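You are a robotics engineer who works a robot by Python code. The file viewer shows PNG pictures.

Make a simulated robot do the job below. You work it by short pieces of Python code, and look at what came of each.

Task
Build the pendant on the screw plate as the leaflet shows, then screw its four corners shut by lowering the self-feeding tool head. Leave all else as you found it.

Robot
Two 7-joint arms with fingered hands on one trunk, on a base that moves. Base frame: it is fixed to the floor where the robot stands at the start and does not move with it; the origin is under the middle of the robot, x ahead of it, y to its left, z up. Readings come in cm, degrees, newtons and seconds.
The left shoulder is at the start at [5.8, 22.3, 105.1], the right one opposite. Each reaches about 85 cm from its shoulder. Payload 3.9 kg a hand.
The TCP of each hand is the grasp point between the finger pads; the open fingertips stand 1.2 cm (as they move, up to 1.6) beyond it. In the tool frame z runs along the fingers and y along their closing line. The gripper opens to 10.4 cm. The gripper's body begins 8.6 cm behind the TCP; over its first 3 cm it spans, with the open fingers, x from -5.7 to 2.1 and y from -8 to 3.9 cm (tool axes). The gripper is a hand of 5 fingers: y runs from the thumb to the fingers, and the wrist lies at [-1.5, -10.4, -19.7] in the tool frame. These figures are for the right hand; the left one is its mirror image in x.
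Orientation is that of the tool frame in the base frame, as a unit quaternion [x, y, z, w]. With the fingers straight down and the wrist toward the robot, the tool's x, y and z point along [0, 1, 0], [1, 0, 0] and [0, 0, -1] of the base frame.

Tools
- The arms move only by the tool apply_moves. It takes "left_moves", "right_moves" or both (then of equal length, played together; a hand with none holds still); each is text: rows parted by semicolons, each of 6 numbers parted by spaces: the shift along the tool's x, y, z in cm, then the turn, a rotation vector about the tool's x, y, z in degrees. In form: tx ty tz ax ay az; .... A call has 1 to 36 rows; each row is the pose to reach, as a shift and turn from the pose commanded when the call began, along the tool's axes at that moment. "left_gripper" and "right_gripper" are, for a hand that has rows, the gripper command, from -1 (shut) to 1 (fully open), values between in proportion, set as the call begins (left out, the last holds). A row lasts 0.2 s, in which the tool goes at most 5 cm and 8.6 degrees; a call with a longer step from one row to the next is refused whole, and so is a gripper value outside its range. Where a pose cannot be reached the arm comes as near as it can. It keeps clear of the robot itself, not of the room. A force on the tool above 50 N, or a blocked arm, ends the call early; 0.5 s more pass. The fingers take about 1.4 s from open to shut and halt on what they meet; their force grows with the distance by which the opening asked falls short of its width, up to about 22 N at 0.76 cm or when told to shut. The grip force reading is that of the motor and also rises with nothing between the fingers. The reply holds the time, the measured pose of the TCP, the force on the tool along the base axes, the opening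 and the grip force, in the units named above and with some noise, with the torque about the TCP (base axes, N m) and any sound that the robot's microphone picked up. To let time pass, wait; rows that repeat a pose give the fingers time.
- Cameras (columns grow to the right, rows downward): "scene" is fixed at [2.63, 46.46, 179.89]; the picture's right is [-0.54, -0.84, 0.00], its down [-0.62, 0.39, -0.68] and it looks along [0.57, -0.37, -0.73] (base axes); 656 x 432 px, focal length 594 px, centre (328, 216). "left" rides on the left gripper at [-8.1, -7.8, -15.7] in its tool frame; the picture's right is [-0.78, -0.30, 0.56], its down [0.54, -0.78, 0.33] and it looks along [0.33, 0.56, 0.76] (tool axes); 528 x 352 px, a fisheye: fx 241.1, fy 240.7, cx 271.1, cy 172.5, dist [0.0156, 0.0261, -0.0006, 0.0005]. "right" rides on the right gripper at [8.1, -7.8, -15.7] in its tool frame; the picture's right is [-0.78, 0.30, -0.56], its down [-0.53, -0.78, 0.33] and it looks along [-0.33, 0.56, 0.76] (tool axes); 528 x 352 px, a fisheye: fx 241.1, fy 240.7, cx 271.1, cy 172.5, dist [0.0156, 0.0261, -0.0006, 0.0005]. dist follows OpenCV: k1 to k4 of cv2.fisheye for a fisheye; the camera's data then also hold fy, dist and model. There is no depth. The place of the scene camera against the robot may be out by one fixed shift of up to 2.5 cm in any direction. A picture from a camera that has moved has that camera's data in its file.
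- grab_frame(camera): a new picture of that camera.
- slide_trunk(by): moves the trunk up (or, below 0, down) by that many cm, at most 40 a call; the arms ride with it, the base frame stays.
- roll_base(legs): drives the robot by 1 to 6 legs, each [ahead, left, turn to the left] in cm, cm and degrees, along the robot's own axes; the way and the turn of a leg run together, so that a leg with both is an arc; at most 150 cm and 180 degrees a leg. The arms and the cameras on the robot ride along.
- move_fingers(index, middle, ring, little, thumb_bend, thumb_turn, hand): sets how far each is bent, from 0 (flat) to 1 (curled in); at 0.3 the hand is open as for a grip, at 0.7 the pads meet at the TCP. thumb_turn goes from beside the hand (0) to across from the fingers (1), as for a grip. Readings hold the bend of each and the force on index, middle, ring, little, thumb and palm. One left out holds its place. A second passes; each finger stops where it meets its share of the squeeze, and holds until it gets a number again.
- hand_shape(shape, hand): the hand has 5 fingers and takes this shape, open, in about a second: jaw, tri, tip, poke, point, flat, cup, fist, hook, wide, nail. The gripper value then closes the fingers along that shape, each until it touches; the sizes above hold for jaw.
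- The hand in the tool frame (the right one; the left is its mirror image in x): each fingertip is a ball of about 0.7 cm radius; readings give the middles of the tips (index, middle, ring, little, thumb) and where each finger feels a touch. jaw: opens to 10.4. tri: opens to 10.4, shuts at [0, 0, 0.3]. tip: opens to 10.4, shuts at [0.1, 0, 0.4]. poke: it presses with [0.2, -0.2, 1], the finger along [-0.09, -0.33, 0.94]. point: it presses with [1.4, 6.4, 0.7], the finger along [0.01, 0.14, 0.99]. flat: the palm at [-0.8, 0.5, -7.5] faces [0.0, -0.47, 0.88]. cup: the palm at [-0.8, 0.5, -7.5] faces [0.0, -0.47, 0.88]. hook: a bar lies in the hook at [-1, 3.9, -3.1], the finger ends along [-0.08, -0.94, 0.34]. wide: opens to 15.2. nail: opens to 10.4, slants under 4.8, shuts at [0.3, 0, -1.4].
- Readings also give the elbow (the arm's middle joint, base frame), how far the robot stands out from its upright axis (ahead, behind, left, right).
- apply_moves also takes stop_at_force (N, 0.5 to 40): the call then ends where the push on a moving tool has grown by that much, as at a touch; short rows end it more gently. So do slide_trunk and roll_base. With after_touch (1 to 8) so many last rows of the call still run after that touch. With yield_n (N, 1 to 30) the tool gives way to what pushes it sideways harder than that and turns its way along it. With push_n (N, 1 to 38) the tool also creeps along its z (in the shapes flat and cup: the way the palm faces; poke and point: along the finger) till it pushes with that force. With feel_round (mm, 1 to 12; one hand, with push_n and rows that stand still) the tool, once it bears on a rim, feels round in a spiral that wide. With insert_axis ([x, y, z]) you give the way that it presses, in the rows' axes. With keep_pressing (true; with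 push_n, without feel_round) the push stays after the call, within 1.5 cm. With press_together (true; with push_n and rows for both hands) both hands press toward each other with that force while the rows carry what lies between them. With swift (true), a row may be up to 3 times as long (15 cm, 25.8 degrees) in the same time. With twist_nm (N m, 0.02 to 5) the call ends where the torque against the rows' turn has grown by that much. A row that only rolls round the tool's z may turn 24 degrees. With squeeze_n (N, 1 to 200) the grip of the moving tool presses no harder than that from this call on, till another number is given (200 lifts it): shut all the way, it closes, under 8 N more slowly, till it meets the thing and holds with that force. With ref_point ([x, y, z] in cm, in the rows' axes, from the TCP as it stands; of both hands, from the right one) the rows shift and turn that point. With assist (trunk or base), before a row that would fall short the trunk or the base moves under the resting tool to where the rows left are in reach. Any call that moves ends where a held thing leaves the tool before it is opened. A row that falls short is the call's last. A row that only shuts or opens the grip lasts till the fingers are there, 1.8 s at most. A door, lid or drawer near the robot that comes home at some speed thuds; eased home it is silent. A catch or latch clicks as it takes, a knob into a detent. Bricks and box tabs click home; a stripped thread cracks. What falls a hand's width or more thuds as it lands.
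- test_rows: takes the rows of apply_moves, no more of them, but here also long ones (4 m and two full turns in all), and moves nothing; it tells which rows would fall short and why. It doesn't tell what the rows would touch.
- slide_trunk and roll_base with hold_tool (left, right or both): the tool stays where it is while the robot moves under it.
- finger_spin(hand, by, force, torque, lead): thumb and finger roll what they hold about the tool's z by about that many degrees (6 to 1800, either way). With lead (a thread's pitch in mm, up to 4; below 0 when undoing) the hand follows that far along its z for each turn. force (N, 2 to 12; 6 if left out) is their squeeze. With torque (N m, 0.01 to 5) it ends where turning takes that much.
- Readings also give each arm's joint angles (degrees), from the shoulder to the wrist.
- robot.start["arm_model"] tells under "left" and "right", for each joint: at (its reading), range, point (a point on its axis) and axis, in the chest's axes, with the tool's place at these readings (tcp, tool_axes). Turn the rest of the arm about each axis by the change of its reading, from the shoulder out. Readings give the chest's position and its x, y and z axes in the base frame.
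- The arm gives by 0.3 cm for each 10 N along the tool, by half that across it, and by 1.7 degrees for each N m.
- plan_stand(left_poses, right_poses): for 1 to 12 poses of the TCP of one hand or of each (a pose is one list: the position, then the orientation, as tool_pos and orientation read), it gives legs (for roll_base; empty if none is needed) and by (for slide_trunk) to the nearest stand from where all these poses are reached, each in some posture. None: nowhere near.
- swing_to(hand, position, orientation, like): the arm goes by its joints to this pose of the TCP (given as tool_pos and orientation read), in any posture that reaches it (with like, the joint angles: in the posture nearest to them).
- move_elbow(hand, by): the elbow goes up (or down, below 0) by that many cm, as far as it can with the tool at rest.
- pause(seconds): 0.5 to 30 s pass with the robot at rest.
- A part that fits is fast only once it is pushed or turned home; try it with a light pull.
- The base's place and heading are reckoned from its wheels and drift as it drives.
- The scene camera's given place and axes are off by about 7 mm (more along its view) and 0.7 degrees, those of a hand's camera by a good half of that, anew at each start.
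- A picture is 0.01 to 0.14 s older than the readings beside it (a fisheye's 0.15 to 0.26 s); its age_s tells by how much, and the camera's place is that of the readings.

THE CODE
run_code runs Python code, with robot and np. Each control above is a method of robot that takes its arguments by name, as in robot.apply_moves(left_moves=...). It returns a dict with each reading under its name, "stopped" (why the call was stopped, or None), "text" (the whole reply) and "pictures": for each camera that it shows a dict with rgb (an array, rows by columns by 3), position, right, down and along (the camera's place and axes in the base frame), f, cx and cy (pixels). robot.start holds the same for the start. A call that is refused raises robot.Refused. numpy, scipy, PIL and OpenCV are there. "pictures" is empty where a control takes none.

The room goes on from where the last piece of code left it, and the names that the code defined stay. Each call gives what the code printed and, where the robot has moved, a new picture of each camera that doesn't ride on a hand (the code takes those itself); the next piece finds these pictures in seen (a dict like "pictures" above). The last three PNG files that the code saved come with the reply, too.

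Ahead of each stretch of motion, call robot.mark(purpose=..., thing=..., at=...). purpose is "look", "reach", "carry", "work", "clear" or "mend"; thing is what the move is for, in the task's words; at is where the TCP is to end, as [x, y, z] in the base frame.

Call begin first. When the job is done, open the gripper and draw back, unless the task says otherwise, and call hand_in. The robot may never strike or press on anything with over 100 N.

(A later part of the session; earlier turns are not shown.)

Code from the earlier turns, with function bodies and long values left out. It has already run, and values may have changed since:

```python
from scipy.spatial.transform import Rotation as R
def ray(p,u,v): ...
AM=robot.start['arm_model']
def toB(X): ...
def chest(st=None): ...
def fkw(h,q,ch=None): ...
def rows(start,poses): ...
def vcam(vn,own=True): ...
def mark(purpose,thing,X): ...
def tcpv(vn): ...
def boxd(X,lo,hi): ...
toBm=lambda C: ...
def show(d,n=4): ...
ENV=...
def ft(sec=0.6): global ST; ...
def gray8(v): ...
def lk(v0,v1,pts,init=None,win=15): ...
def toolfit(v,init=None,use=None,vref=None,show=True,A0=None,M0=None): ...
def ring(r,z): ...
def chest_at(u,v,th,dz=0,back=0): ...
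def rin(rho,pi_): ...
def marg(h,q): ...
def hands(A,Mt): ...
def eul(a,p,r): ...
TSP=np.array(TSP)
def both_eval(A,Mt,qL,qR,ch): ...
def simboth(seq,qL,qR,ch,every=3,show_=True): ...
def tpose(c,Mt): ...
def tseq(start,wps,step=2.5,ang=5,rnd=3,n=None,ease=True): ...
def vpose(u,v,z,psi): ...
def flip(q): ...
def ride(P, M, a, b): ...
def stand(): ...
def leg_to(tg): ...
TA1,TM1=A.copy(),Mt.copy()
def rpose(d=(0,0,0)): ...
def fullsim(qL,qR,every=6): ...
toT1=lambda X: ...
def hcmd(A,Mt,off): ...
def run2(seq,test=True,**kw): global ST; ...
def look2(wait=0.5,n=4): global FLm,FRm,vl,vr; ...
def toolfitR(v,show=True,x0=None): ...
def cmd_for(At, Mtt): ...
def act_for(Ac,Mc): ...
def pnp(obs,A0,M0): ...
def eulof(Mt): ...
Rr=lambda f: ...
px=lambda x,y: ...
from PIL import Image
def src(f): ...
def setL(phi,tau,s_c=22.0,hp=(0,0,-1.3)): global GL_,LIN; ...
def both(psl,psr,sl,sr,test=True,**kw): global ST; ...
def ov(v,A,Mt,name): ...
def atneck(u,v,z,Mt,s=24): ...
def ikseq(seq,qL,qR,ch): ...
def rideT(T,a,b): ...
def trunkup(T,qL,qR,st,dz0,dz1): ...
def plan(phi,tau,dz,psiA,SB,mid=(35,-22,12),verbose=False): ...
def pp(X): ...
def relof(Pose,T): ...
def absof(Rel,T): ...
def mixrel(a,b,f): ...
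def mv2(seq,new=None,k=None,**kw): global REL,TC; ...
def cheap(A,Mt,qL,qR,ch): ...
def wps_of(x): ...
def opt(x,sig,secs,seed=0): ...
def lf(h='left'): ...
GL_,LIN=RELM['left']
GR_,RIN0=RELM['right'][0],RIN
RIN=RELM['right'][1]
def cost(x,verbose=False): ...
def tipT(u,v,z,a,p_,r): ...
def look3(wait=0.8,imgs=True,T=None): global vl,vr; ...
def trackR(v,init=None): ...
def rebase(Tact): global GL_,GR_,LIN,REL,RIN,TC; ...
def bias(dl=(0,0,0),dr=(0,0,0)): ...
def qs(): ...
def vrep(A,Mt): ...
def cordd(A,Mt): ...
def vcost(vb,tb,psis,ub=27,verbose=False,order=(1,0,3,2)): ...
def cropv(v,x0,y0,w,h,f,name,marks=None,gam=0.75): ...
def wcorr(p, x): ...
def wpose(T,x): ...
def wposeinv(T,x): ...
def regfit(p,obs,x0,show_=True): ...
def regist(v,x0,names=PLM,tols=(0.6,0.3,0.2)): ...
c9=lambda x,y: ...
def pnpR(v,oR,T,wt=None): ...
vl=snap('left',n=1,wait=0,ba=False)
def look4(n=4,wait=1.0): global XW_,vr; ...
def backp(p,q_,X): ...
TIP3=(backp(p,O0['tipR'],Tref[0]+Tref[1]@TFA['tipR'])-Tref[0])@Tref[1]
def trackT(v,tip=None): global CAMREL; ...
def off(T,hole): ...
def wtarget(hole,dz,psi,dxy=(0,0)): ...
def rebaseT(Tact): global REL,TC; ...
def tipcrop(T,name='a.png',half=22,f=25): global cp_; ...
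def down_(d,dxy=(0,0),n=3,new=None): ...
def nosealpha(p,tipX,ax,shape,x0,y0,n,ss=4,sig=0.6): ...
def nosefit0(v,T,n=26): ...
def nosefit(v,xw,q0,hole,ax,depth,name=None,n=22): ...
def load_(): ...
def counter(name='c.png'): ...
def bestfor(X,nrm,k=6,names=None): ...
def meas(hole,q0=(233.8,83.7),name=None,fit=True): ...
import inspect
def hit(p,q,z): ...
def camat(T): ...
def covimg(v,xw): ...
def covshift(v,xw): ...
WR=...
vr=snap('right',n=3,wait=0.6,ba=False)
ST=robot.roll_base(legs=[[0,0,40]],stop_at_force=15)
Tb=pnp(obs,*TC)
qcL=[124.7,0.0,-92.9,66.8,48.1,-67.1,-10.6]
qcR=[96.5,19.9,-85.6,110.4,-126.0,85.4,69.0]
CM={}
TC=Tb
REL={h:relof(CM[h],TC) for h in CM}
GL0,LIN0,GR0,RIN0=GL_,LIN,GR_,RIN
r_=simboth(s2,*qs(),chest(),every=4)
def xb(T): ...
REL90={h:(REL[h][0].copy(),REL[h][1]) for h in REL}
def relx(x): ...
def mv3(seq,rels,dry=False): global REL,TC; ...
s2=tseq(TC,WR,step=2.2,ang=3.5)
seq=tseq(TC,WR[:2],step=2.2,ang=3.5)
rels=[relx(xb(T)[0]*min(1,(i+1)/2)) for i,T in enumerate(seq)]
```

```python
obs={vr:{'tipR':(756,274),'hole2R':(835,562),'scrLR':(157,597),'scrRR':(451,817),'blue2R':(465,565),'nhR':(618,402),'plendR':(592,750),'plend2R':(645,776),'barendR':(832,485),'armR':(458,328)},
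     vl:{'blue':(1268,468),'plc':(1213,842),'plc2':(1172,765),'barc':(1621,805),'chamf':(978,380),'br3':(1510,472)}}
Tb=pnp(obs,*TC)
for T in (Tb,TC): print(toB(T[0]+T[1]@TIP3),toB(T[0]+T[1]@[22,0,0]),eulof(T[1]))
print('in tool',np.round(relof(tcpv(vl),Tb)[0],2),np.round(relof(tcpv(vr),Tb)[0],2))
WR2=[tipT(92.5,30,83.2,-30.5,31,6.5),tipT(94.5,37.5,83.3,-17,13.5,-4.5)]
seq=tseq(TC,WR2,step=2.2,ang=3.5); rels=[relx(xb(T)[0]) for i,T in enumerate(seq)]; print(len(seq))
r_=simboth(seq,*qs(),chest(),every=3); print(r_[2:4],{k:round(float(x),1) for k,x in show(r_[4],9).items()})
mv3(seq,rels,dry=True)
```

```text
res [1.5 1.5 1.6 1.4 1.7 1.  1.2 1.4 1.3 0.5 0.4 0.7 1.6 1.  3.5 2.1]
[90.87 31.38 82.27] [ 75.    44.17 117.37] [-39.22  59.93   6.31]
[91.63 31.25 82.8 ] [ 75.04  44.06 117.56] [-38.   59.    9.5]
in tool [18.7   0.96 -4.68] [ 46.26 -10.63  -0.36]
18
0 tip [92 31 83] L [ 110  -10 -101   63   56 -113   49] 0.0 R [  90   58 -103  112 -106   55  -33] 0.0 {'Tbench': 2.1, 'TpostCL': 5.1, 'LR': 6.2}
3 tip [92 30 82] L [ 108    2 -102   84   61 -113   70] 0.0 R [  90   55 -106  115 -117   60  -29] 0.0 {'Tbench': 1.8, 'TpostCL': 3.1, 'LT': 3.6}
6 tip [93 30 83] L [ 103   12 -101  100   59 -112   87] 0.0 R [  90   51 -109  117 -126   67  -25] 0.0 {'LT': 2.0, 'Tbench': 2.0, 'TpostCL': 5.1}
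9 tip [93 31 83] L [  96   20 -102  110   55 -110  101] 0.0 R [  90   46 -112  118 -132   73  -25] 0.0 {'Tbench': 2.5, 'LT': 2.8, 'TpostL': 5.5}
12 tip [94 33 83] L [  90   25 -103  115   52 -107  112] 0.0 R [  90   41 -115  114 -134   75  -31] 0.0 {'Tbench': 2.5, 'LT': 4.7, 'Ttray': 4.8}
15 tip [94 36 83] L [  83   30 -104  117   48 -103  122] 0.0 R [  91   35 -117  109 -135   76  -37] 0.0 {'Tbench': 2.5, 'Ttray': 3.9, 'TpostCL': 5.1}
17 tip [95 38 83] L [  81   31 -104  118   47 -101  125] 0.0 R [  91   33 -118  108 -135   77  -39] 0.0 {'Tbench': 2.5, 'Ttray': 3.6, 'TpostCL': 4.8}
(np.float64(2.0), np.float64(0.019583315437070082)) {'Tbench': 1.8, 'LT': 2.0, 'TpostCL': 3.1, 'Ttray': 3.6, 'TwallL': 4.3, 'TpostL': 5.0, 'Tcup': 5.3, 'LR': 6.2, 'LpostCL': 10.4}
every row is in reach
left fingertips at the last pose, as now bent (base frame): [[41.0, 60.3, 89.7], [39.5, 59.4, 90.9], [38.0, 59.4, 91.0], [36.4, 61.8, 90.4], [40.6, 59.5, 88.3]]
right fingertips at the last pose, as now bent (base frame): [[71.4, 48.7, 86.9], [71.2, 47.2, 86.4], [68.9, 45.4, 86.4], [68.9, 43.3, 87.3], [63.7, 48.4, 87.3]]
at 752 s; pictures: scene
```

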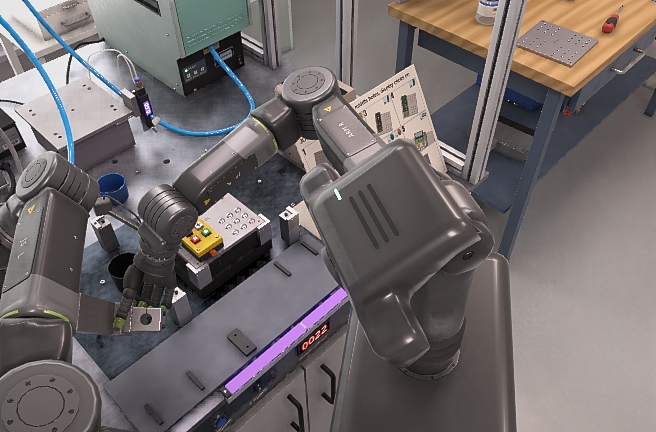

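```python
mark('carry','tool head',absof(rels[-1]['left'],seq[-1])[0])
mv3(seq,rels)
look3(wait=0.5)
```

```text
left t 755.7 B [52.38 50.55 88.39] yaw 70.6 zax [-0.06 -0.02 -1.  ] F [ -9.     6.03 -16.8 ] T [-0.67 -0.23 -0.84] w 0.34 gf 24.6 ff [3.1, 2.3, 4.9, 12.8, 24.9, 1.8]
   q [92.4, 27.2, -117.5, 118.7, 53.1, -91.5, 133.9] elbow [ 32.45  64.19 121.71] tips [-0.48, -0.48, -1.41] [-0.34, -1.21, 0.31] stopped: None
right t 755.7 B [76.34 31.96 87.06] yaw -11.3 zax [-0.03  0.25 -0.97] F [  8.53  -4.9  -15.  ] T [0.11 0.48 0.35] w 6.36 gf 27.9 ff [16.2, 6.4, 4.1, 8.5, 21.3, 0.0]
   q [91.0, 33.5, -118.1, 107.4, -134.4, 75.2, -40.0] elbow [ 73.36   1.52 120.56] tips [0.55, 4.15, 0.38] [0.08, -3.8, 0.29] stopped: None
L294 landmarks 0 TCP [52.35 50.55 88.49] yaw 70.64 zax [-0.0603, -0.0233] VD None F [ -9.57   5.74 -18.  ] w 0.34
R295 landmarks 0 TCP [76.4  31.98 87.18] yaw -11.24 zax [-0.0277, 0.2462] VD None F [  8.24  -5.75 -15.2 ] w 6.36
sth FL [ -5.5   3.9 -19.3] FR [ 13.6  -1.7 -13.7] TL [-0.32 -0.38 -0.96] TR [-0.12  0.5   0.42] total [  0.03  -0.39 -34.03]
left bend [0.79, 0.84, 0.82, 0.72, 0.67, 1.0] ff [3.3, 2.3, 5.1, 12.4, 24.4, 1.7] 
 tips [[-0.48, -0.48, -1.41], [0.94, -1.54, -2.27], [2.37, -1.74, -2.14], [4.42, 0.6, -1.58], [-0.34, -1.21, 0.31]] 
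 touch [[-1.0, 1.21, -2.73], [0.88, 0.7, -2.75], [2.7, 0.74, -3.16], [5.12, 1.71, -5.91], [-0.04, -1.98, -3.0]]
right bend [0.44, 0.45, 0.63, 0.66, 0.53, 1.0] ff [16.1, 6.3, 4.3, 8.6, 21.3, 0.1] 
 tips [[0.55, 4.15, 0.38], [-1.21, 3.91, 0.48], [-2.89, 1.46, 0.18], [-4.63, 1.43, -1.33], [0.08, -3.8, 0.29]] 
 touch [[0.56, 3.74, 0.33], [-1.14, 3.41, 0.44], [-2.8, 1.06, 0.05], [-4.6, 0.96, -1.22], [0.01, -3.29, 0.47]]
[]
left meas-cmd [-0.22 -0.11 -0.42] [-0.9 -0.3 -1.4]
right meas-cmd [ 0.31 -0.17 -0.15] [-0.4  0.9  0.4]
at 758 s; pictures: scene, a.png, b.png
```

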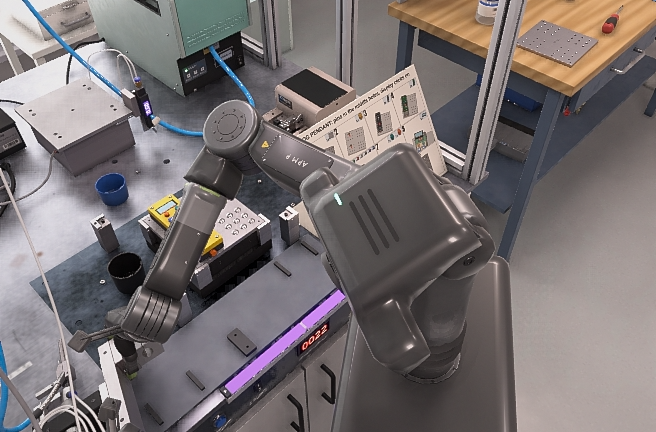

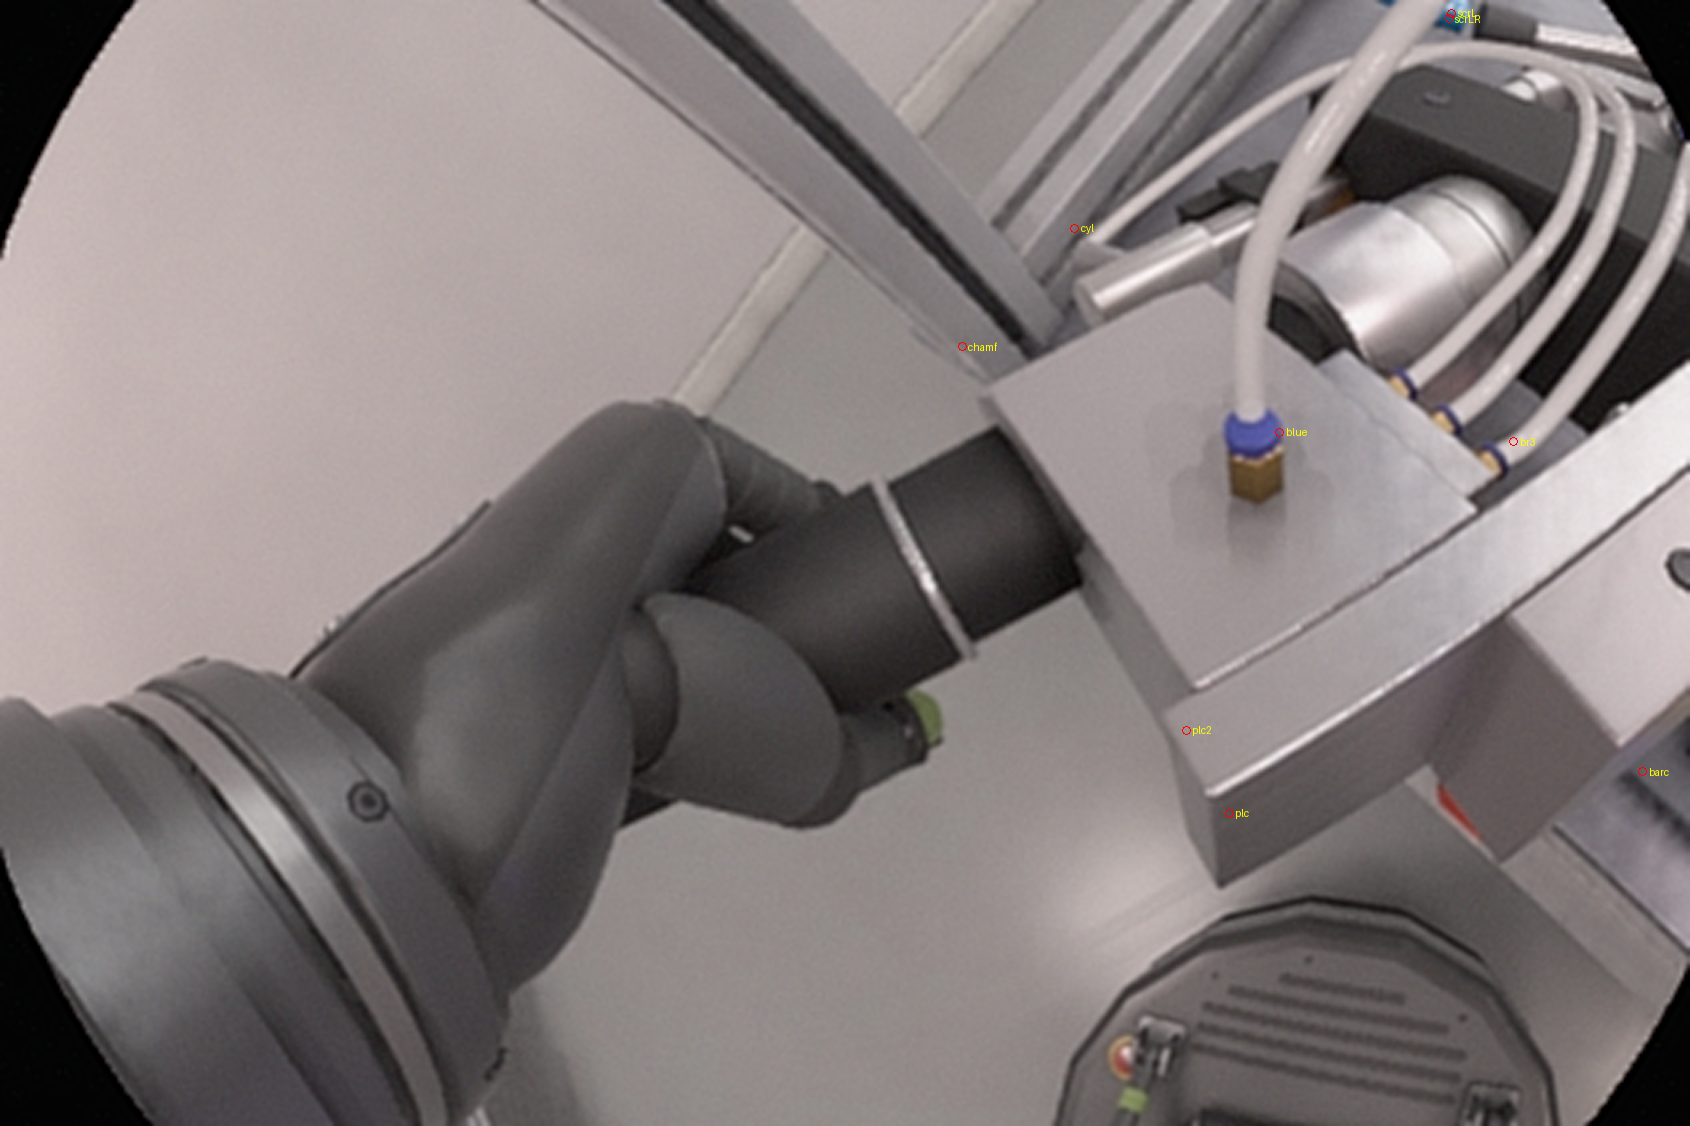

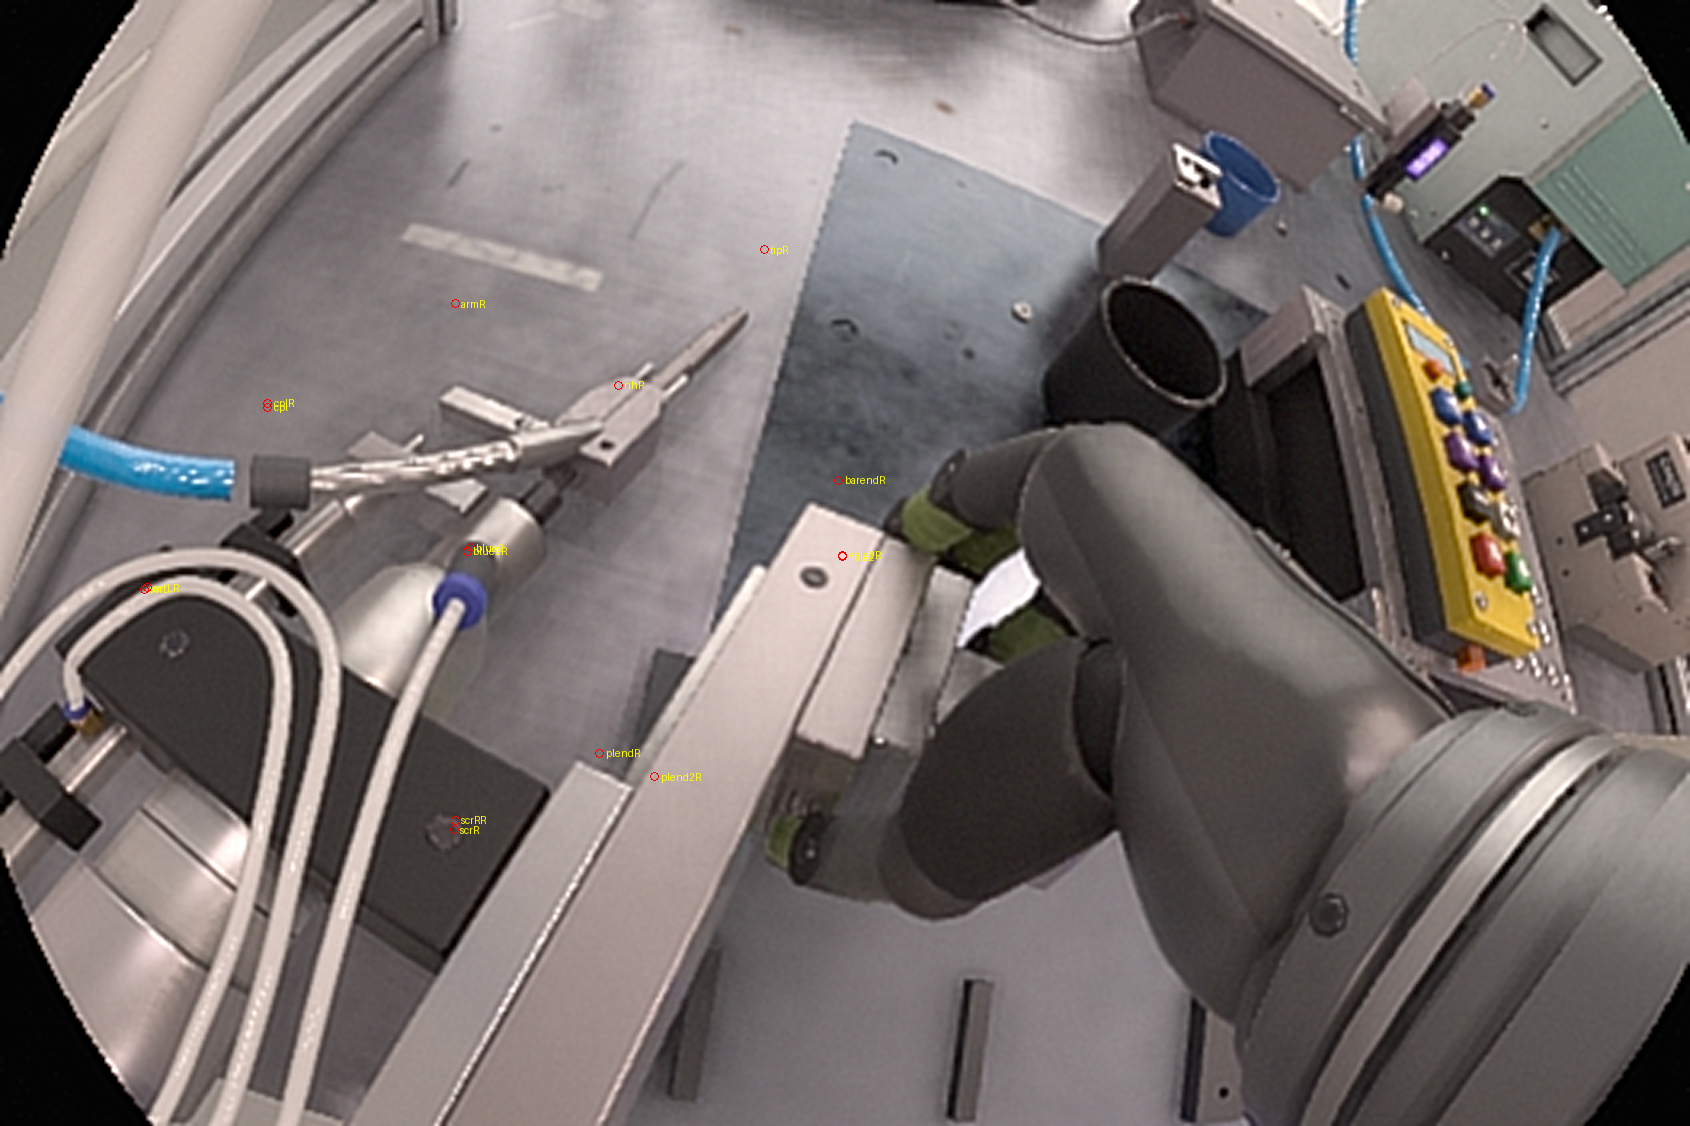

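```python
obs={vr:{'tipR':(743,315),'hole2R':(814,577),'scrLR':(173,642),'scrRR':(444,831),'blue2R':(459,601),'nhR':(605,444),'plendR':(580,762),'plend2R':(630,789),'barendR':(808,503),'armR':(455,387)},
     vl:{'blue':(1251,432),'plc':(1207,793),'plc2':(1166,712),'barc':(1619,745),'chamf':(981,398),'br3':(1494,462)}}
Tb=pnp(obs,*TC)
for T in (Tb,TC): print(toB(T[0]+T[1]@TIP3),toB(T[0]+T[1]@[22,0,0]),eulof(T[1]))
print('in tool',np.round(relof(tcpv(vl),Tb)[0],2),np.round(relof(tcpv(vr),Tb)[0],2))
print('rot of hands in tool since upright',np.round(np.degrees(R.from_matrix(relof(tcpv(vl),Tb)[1]@LIN.T).as_rotvec()),1),np.round(np.degrees(R.from_matrix(relof(tcpv(vr),Tb)[1]@RIN.T).as_rotvec()),1))
Ct=Tb[0]+TSP[:,:3]@Tb[1].T; lo=Ct[:,2]-TSP[:,3]; i_=np.argsort(lo)[:8]; print([(np.round(TSP[i,:3],1).tolist(),round(float(lo[i]),1)) for i in i_])
print(np.round(TSP[12:],1).tolist())
print('orig',toB(TA1),eulof(TM1))
```

```text
res [1.7 0.9 1.7 0.7 1.1 0.4 3.4 0.5 1.5 0.9 2.6 1.3 0.7 1.5 2.  2.2]
[93.58 37.61 80.56] [56.3  49.03 91.83] [-17.23  16.14 -13.15]
[94.58 37.61 83.32] [56.79 49.03 92.77] [-17.   13.5  -4.5]
in tool [18.87  1.27 -4.2 ] [ 46.58 -10.58  -0.14]
rot of hands in tool since upright [ 8.  -3.5 -0.3] [ 8.2 -1.5  0.1]
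[([62.2, 0.0, 0.0], 80.2), ([60.0, 0.0, 0.0], 80.8), ([58.0, 0.0, 0.0], 81.3), ([48.0, 5.0, 0.0], 81.9), ([55.0, 0.0, 0.0], 82.2), ([52.0, 0.0, 0.0], 82.3), ([45.0, 5.0, 0.0], 82.7), ([49.0, 0.0, 0.0], 83.1)]
[[26.0, -7.2, 0.0, 2.6], [26.0, -3.0, 0.0, 2.6], [26.0, 1.0, 0.0, 2.6], [28.5, -7.2, 0.0, 2.6], [28.5, -3.0, 0.0, 2.6], [28.5, 1.0, 0.0, 2.6], [31.0, -7.2, 0.0, 2.6], [31.0, -3.0, 0.0, 2.6], [31.0, 1.0, 0.0, 2.6], [33.5, -7.2, 0.0, 2.6], [33.5, -3.0, 0.0, 2.6], [33.5, 1.0, 0.0, 2.6], [36.0, -7.2, 0.0, 2.6], [36.0, -3.0, 0.0, 2.6], [36.0, 1.0, 0.0, 2.6], [38.5, -7.2, 0.0, 2.6], [38.5, -3.0, 0.0, 2.6], [38.5, 1.0, 0.0, 2.6], [29.0, 5.0, 0.0, 1.6], [33.0, 5.0, 0.0, 1.6], [37.0, 5.0, 0.0, 1.6], [41.0, 5.0, 0.0, 1.6], [45.0, 5.0, 0.0, 1.6], [48.0, 5.0, 0.0, 1.6], [43.0, -8.5, 0.0, 2.5], [46.0, -8.5, 0.0, 2.5], [48.5, -8.5, 0.0, 2.5], [46.0, -11.0, 0.0, 2.6], [46.0, -13.5, 0.0, 2.6], [46.0, -15.7, 0.0, 2.6], [43.0, 0.0, 0.0, 1.2], [46.0, 0.0, 0.0, 1.2], [49.0, 0.0, 0.0, 1.2], [52.0, 0.0, 0.0, 1.2], [55.0, 0.0, 0.0, 0.5], [58.0, 0.0, 0.0, 0.5], [60.0, 0.0, 0.0, 0.5], [62.2, 0.0, 0.0, 0.5]]
orig [66.8  54.55 82.75] [-9.74 -0.02  0.14]
at 758 s; pictures: none, as the robot has not moved
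```

```python
DLT=relof(Tb,TC)
Mo=eul(-4,0,0); W1=tipT(99.0,44.5,85.0,-8.5,6.5,-1); W2=atneck(63.0,50.2,84.9,Mo); W3=atneck(63.1,50.3,83.1,Mo)
seq=tseq(TC,[W1,W2,W3],step=1.8,ang=3,rnd=1.5); rels=[relx(0.62+(1.1-0.62)*min(1,(i+1)/8)) for i,T in enumerate(seq)]; print(len(seq))
r_=simboth(seq,*qs(),chest(),every=3); print(r_[2:4],{k:round(float(x),1) for k,x in show(r_[4],9).items()})
for T in seq:
    A_,M_=absof(DLT,T); Ct=A_+TSP[:,:3]@M_.T; Cb=toBm(Ct); print(np.round(toB(A_+M_@TIP3),1),{k:round(float((boxd(Cb,*ENV[k])-TSP[:,3]).min()),1) for k in ('bench','tray','postCL','wallL')},'Lidx',np.round(toB(A_+M_@[19.7,3.5,-3]),1))
mv3(seq,rels,dry=True)
```

```text
9
0 tip [95 38 83] L [  92   26 -118  117   53  -92  134] 0.0 R [  91   32 -118  106 -136   75  -40] 0.0 {'Tbench': 2.7, 'Ttray': 3.7, 'TpostCL': 4.5}
3 tip [99 44 85] L [  87   24 -119  111   47  -91  142] 0.0 R [  90   29 -120   97 -143   68  -44] 0.0 {'TpostCL': 2.9, 'Ttray': 3.7, 'TwallL': 3.8}
6 tip [101  47  85] L [  80   19 -120  102   39  -88  151] 0.0 R [  86   26 -122   88 -153   62  -44] 0.0 {'Tbench': 1.7, 'TwallL': 3.1, 'Ttray': 3.1}
8 tip [102  48  83] L [  78   18 -121   99   37  -87  152] 0.0 R [  84   25 -123   85 -155   61  -44] 0.0 {'Tbench': 0.1, 'Ttray': 2.5, 'TwallL': 3.0}
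(np.float64(9.485512654408893), np.float64(0.01737448296459152)) {'Tbench': 0.1, 'Ttray': 2.5, 'TpostCL': 2.9, 'TwallL': 3.0, 'TpostL': 5.8, 'LR': 6.2, 'Tcup': 9.1, 'Rtray': 9.2, 'Lbench': 9.4}
[94.2 38.4 80.7] {'bench': -0.1, 'tray': 2.7, 'postCL': 4.5, 'wallL': 5.8} Lidx [54.3 52.7 88.5]
[95.6 40.3 81.1] {'bench': 0.3, 'tray': 3.0, 'postCL': 3.8, 'wallL': 5.1} Lidx [54.9 53.1 87.6]
[96.9 42.2 81.6] {'bench': 0.7, 'tray': 3.0, 'postCL': 3.2, 'wallL': 4.5} Lidx [55.5 53.4 86.7]
[98.1 44.  82. ] {'bench': 1.1, 'tray': 3.2, 'postCL': 2.8, 'wallL': 3.8} Lidx [56.2 53.6 85.7]
[99.2 45.4 82.1] {'bench': 1.2, 'tray': 2.9, 'postCL': 2.7, 'wallL': 3.5} Lidx [56.9 53.7 84.2]
[100.3  46.5  82.1] {'bench': 0.6, 'tray': 2.6, 'postCL': 3.0, 'wallL': 3.3} Lidx [57.7 53.6 82.3]
[101.   47.4  81.7] {'bench': -0.3, 'tray': 2.6, 'postCL': 3.2, 'wallL': 3.2} Lidx [58.4 53.5 80.5]
[101.3  47.7  80.7] {'bench': -1.4, 'tray': 2.3, 'postCL': 3.3, 'wallL': 3.1} Lidx [58.6 53.5 79.2]
[101.3  47.7  80.2] {'bench': -1.9, 'tray': 2.2, 'postCL': 3.3, 'wallL': 3.1} Lidx [58.6 53.6 78.7]
every row is in reach
left fingertips at the last pose, as now bent (base frame): [[45.6, 62.0, 79.5], [44.2, 60.9, 80.0], [42.8, 60.5, 79.7], [40.7, 62.6, 78.8], [45.8, 61.5, 77.7]]
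right fingertips at the last pose, as now bent (base frame): [[78.1, 57.6, 83.0], [78.4, 56.0, 82.5], [76.5, 53.8, 81.7], [76.8, 51.6, 82.6], [70.7, 55.4, 81.6]]
at 759 s; pictures: scene
```

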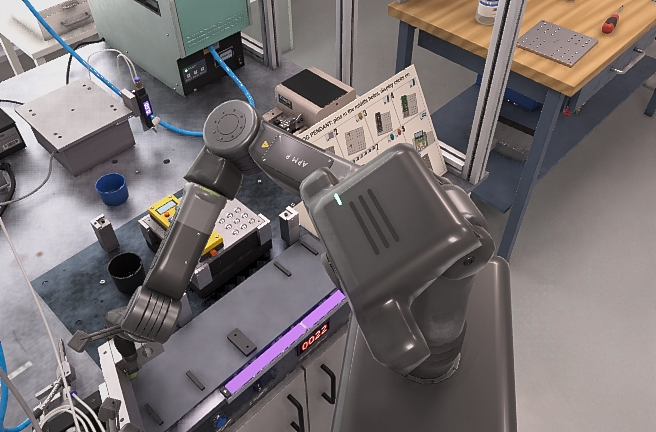

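```python
seq=tseq(TC,[W1,W2,W3],step=1.3,ang=2.2,rnd=1.5); seq=seq[:-1]+tseq(seq[-2],[W3],n=2,ease=False)
rels=[relx(0.62+(1.1-0.62)*min(1,(i+1)/8)) for i,T in enumerate(seq)]; print(len(seq),[round(float(T[0][2]+24*T[1][2,0]),1) for T in seq])
mark('carry','tool head',absof(rels[-1]['left'],seq[-1])[0])
mv3(seq,rels)
look3(wait=0.5)
```

```text
13 [92.1, 91.5, 91.0, 90.4, 89.8, 89.0, 88.0, 86.8, 85.6, 84.4, 83.5, 83.3, 83.1]
left t 761.9 B [57.87 51.16 78.69] yaw 83.5 zax [ 0.18  0.05 -0.98] F [-3.72  0.33 -6.1 ] T [ 0.28  0.11 -0.67] w 0.41 gf 19.9 ff [0.0, 0.1, 1.9, 11.5, 26.3, 0.0]
   q [74.4, 19.4, -117.5, 99.4, 34.0, -90.1, 150.4] elbow [ 34.78  60.61 111.99] tips [-0.59, -0.63, -1.47] [-0.34, -1.21, 0.31] stopped: None
right t 761.9 B [85.08 38.18 82.84] yaw 0.5 zax [ 0.17  0.31 -0.94] F [ 7.28 -3.18 -8.3 ] T [ 0.3  -0.05  0.28] w 6.34 gf 24.9 ff [11.9, 5.6, 3.7, 7.0, 21.3, 0.0]
   q [83.5, 25.0, -122.5, 84.6, -155.1, 60.3, -43.2] elbow [ 72.41   6.15 116.86] tips [0.38, 3.95, 0.41] [0.19, -3.89, 0.29] stopped: None
L296 landmarks 0 TCP [57.89 51.17 78.67] yaw 83.47 zax [0.1803, 0.0493] VD None F [-3.3  -0.08 -5.5 ] w 0.41
R297 landmarks 0 TCP [85.19 38.2  82.88] yaw 0.60 zax [0.1729, 0.3069] VD None F [ 6.22 -2.43 -6.8 ] w 6.34
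sth FL [-3.6 -0.9 -5.6] FR [ 6.4 -2.8 -7.7] TL [ 0.31  0.1  -0.69] TR [ 0.29 -0.07  0.26] total [  2.48  -3.93 -13.31]
left bend [0.79, 0.84, 0.82, 0.73, 0.67, 1.0] ff [0.0, 0.1, 1.9, 11.6, 26.4, 0.0] 
 tips [[-0.59, -0.63, -1.47], [0.92, -1.52, -2.4], [2.35, -1.8, -2.38], [4.34, 0.27, -1.78], [-0.34, -1.21, 0.31]] 
 touch [None, None, [2.69, 0.68, -3.27], [5.25, 1.58, -5.73], [-0.03, -2.13, -3.36]]
right bend [0.45, 0.47, 0.64, 0.67, 0.52, 0.99] ff [11.8, 5.5, 3.7, 6.9, 21.4, 0.0] 
 tips [[0.38, 3.95, 0.41], [-1.09, 3.66, 0.35], [-2.92, 1.42, 0.12], [-4.64, 1.35, -1.18], [0.19, -3.89, 0.29]] 
 touch [[0.63, 3.42, 0.32], [-1.09, 3.28, 0.25], [-2.85, 0.96, -0.11], [-4.64, 0.83, -1.34], [0.02, -3.45, 0.35]]
[]
left meas-cmd [ 0.09 -0.18  0.38] [ 0.5  0.1 -1. ]
right meas-cmd [ 0.33 -0.15  0.35] [ 0.6 -0.3  0.1]
at 763 s; pictures: scene, a.png, b.png
```

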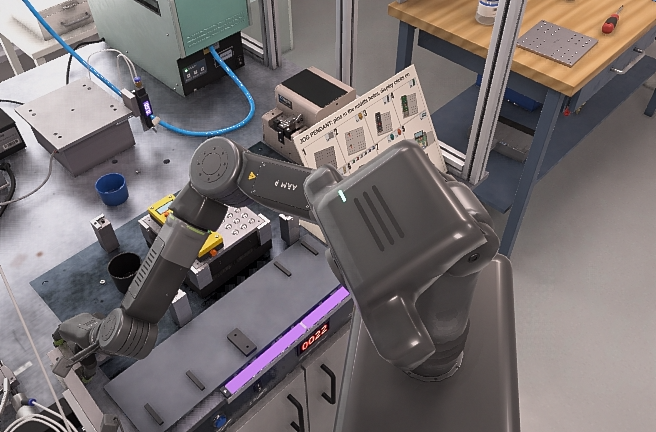

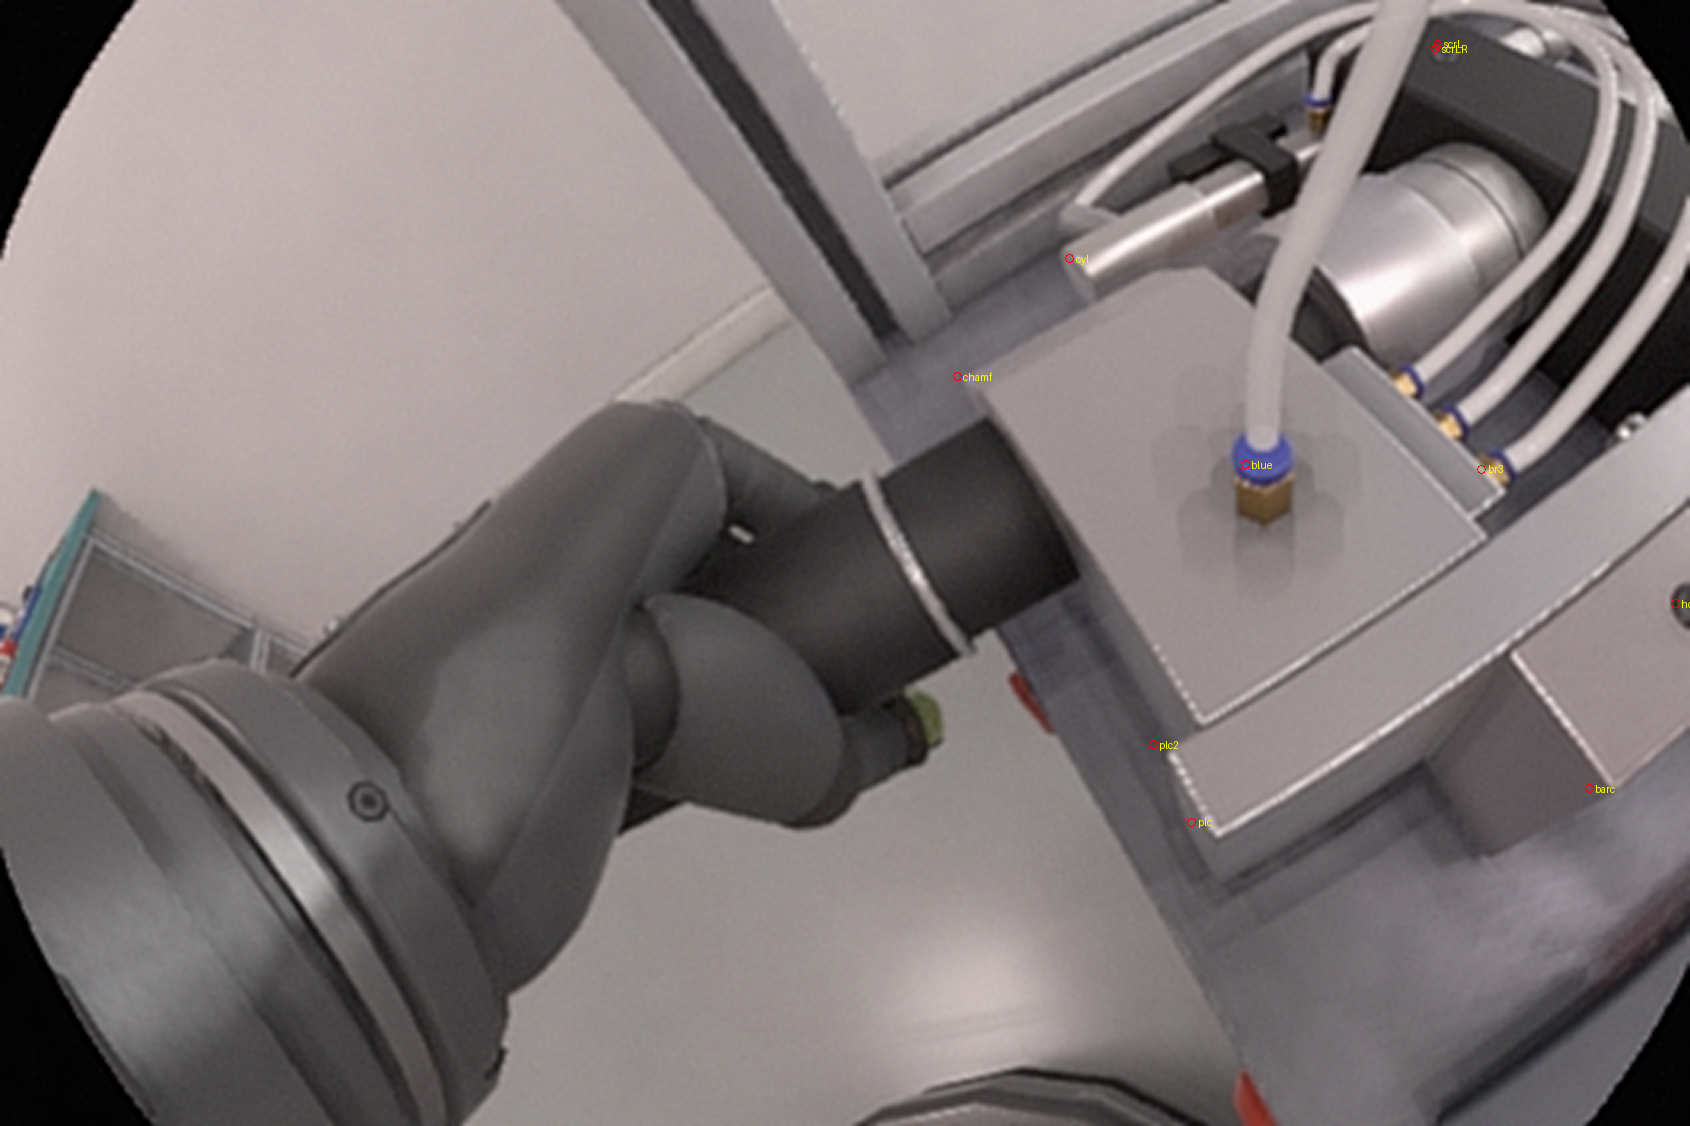

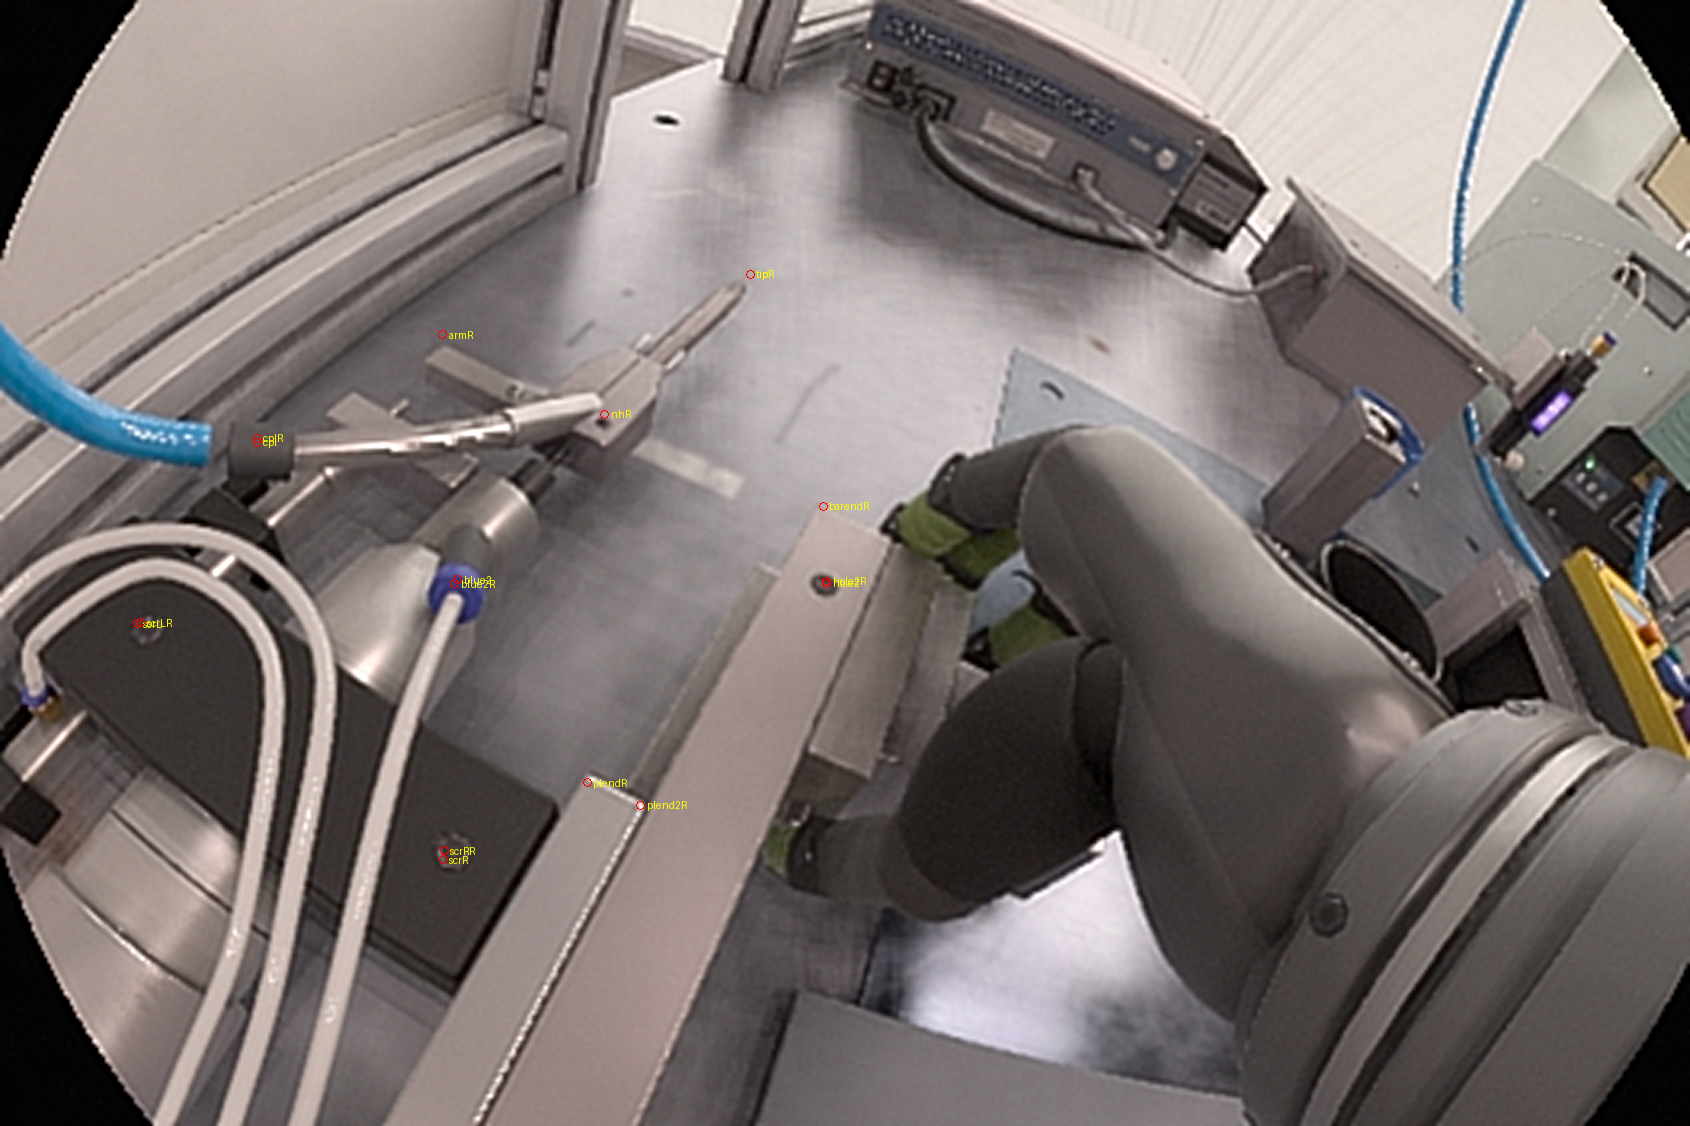

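```python
obs={vr:{'tipR':(740,289),'hole2R':(824,584),'scrLR':(147,628),'scrRR':(451,852),'blue2R':(456,592),'nhR':(604,423),'plendR':(588,776),'plend2R':(641,804),'barendR':(826,508),'armR':(442,345)},
     vl:{'blue':(1262,457),'plc':(1216,835),'plc2':(1168,755),'barc':(1614,787),'chamf':(968,388),'br3':(1496,468)}}
Tb=pnp(obs,*TC)
for T in (Tb,TC): print(toB(T[0]+T[1]@TIP3),toB(T[0]+T[1]@[24,0,0]),eulof(T[1]))
print('in tool',np.round(relof(tcpv(vl),Tb)[0],2),np.round(relof(tcpv(vr),Tb)[0],2))
def tri2(o):
    A_=np.zeros((3,3)); b_=np.zeros(3); L=[]
    for v,q in o:
        p=vcam(v); d=ray(p,*px(*q)); d=d/np.linalg.norm(d); Pm=np.eye(3)-np.outer(d,d); A_+=Pm; b_+=Pm@p['position']; L.append((Pm,p['position']))
    X=np.linalg.solve(A_,b_); return toB(X),[round(float(np.linalg.norm(Pm@(X-c))),2) for Pm,c in L]
print(tri2([('L294',(1443,792)),('L296',(1243,1078))]),tri2([('L294',(1443,792)),('L296',(1015,678))]))
p=vcam(vl)
for q in [(1012,678),(1045,732),(1240,1078)]:
    d=ray(p,*px(*q)); print(q,[np.round(toB(p['position']+d*(z-p['position'][2])/d[2]),1) for z in (78,74,70,65)])
Image.fromarray(robot.start['pictures']['left']['rgb']).resize((1584,1056),Image.LANCZOS).save('a.png')
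cropv(vl,270,180,130,170,6,'b.png',{})
```

```text
res [1.3 0.9 0.8 1.  1.2 0.8 2.  1.4 2.2 1.1 2.7 1.9 1.2 1.  2.5 1.5]
[101.62  47.94  82.49] [63.09 50.02 83.19] [-3.28  1.09 -0.98]
[101.6   47.73  83.14] [63.1 50.3 83.1] [-4.  0.  0.]
in tool [18.83  0.93 -4.6 ] [ 46.74 -10.53  -0.05]
(array([60.2 , 37.73, 68.46]), [0.06, 0.06]) (array([60.2 , 40.47, 96.61]), [1.69, 1.69])
(1012, 678) [array([60.7, 49.7, 78. ]), array([60.5, 51.6, 74. ]), array([60.2, 53.5, 70. ]), array([59.9, 55.9, 65. ])]
(1045, 732) [array([60.7, 48. , 78. ]), array([60.5, 49.5, 74. ]), array([60.3, 51.1, 70. ]), array([60. , 52.9, 65. ])]
(1240, 1078) [array([60.7, 39.1, 78. ]), array([60.4, 38.6, 74. ]), array([60.2, 38. , 70. ]), array([59.9, 37.4, 65. ])]
at 763 s; pictures: a.png, b.png
```

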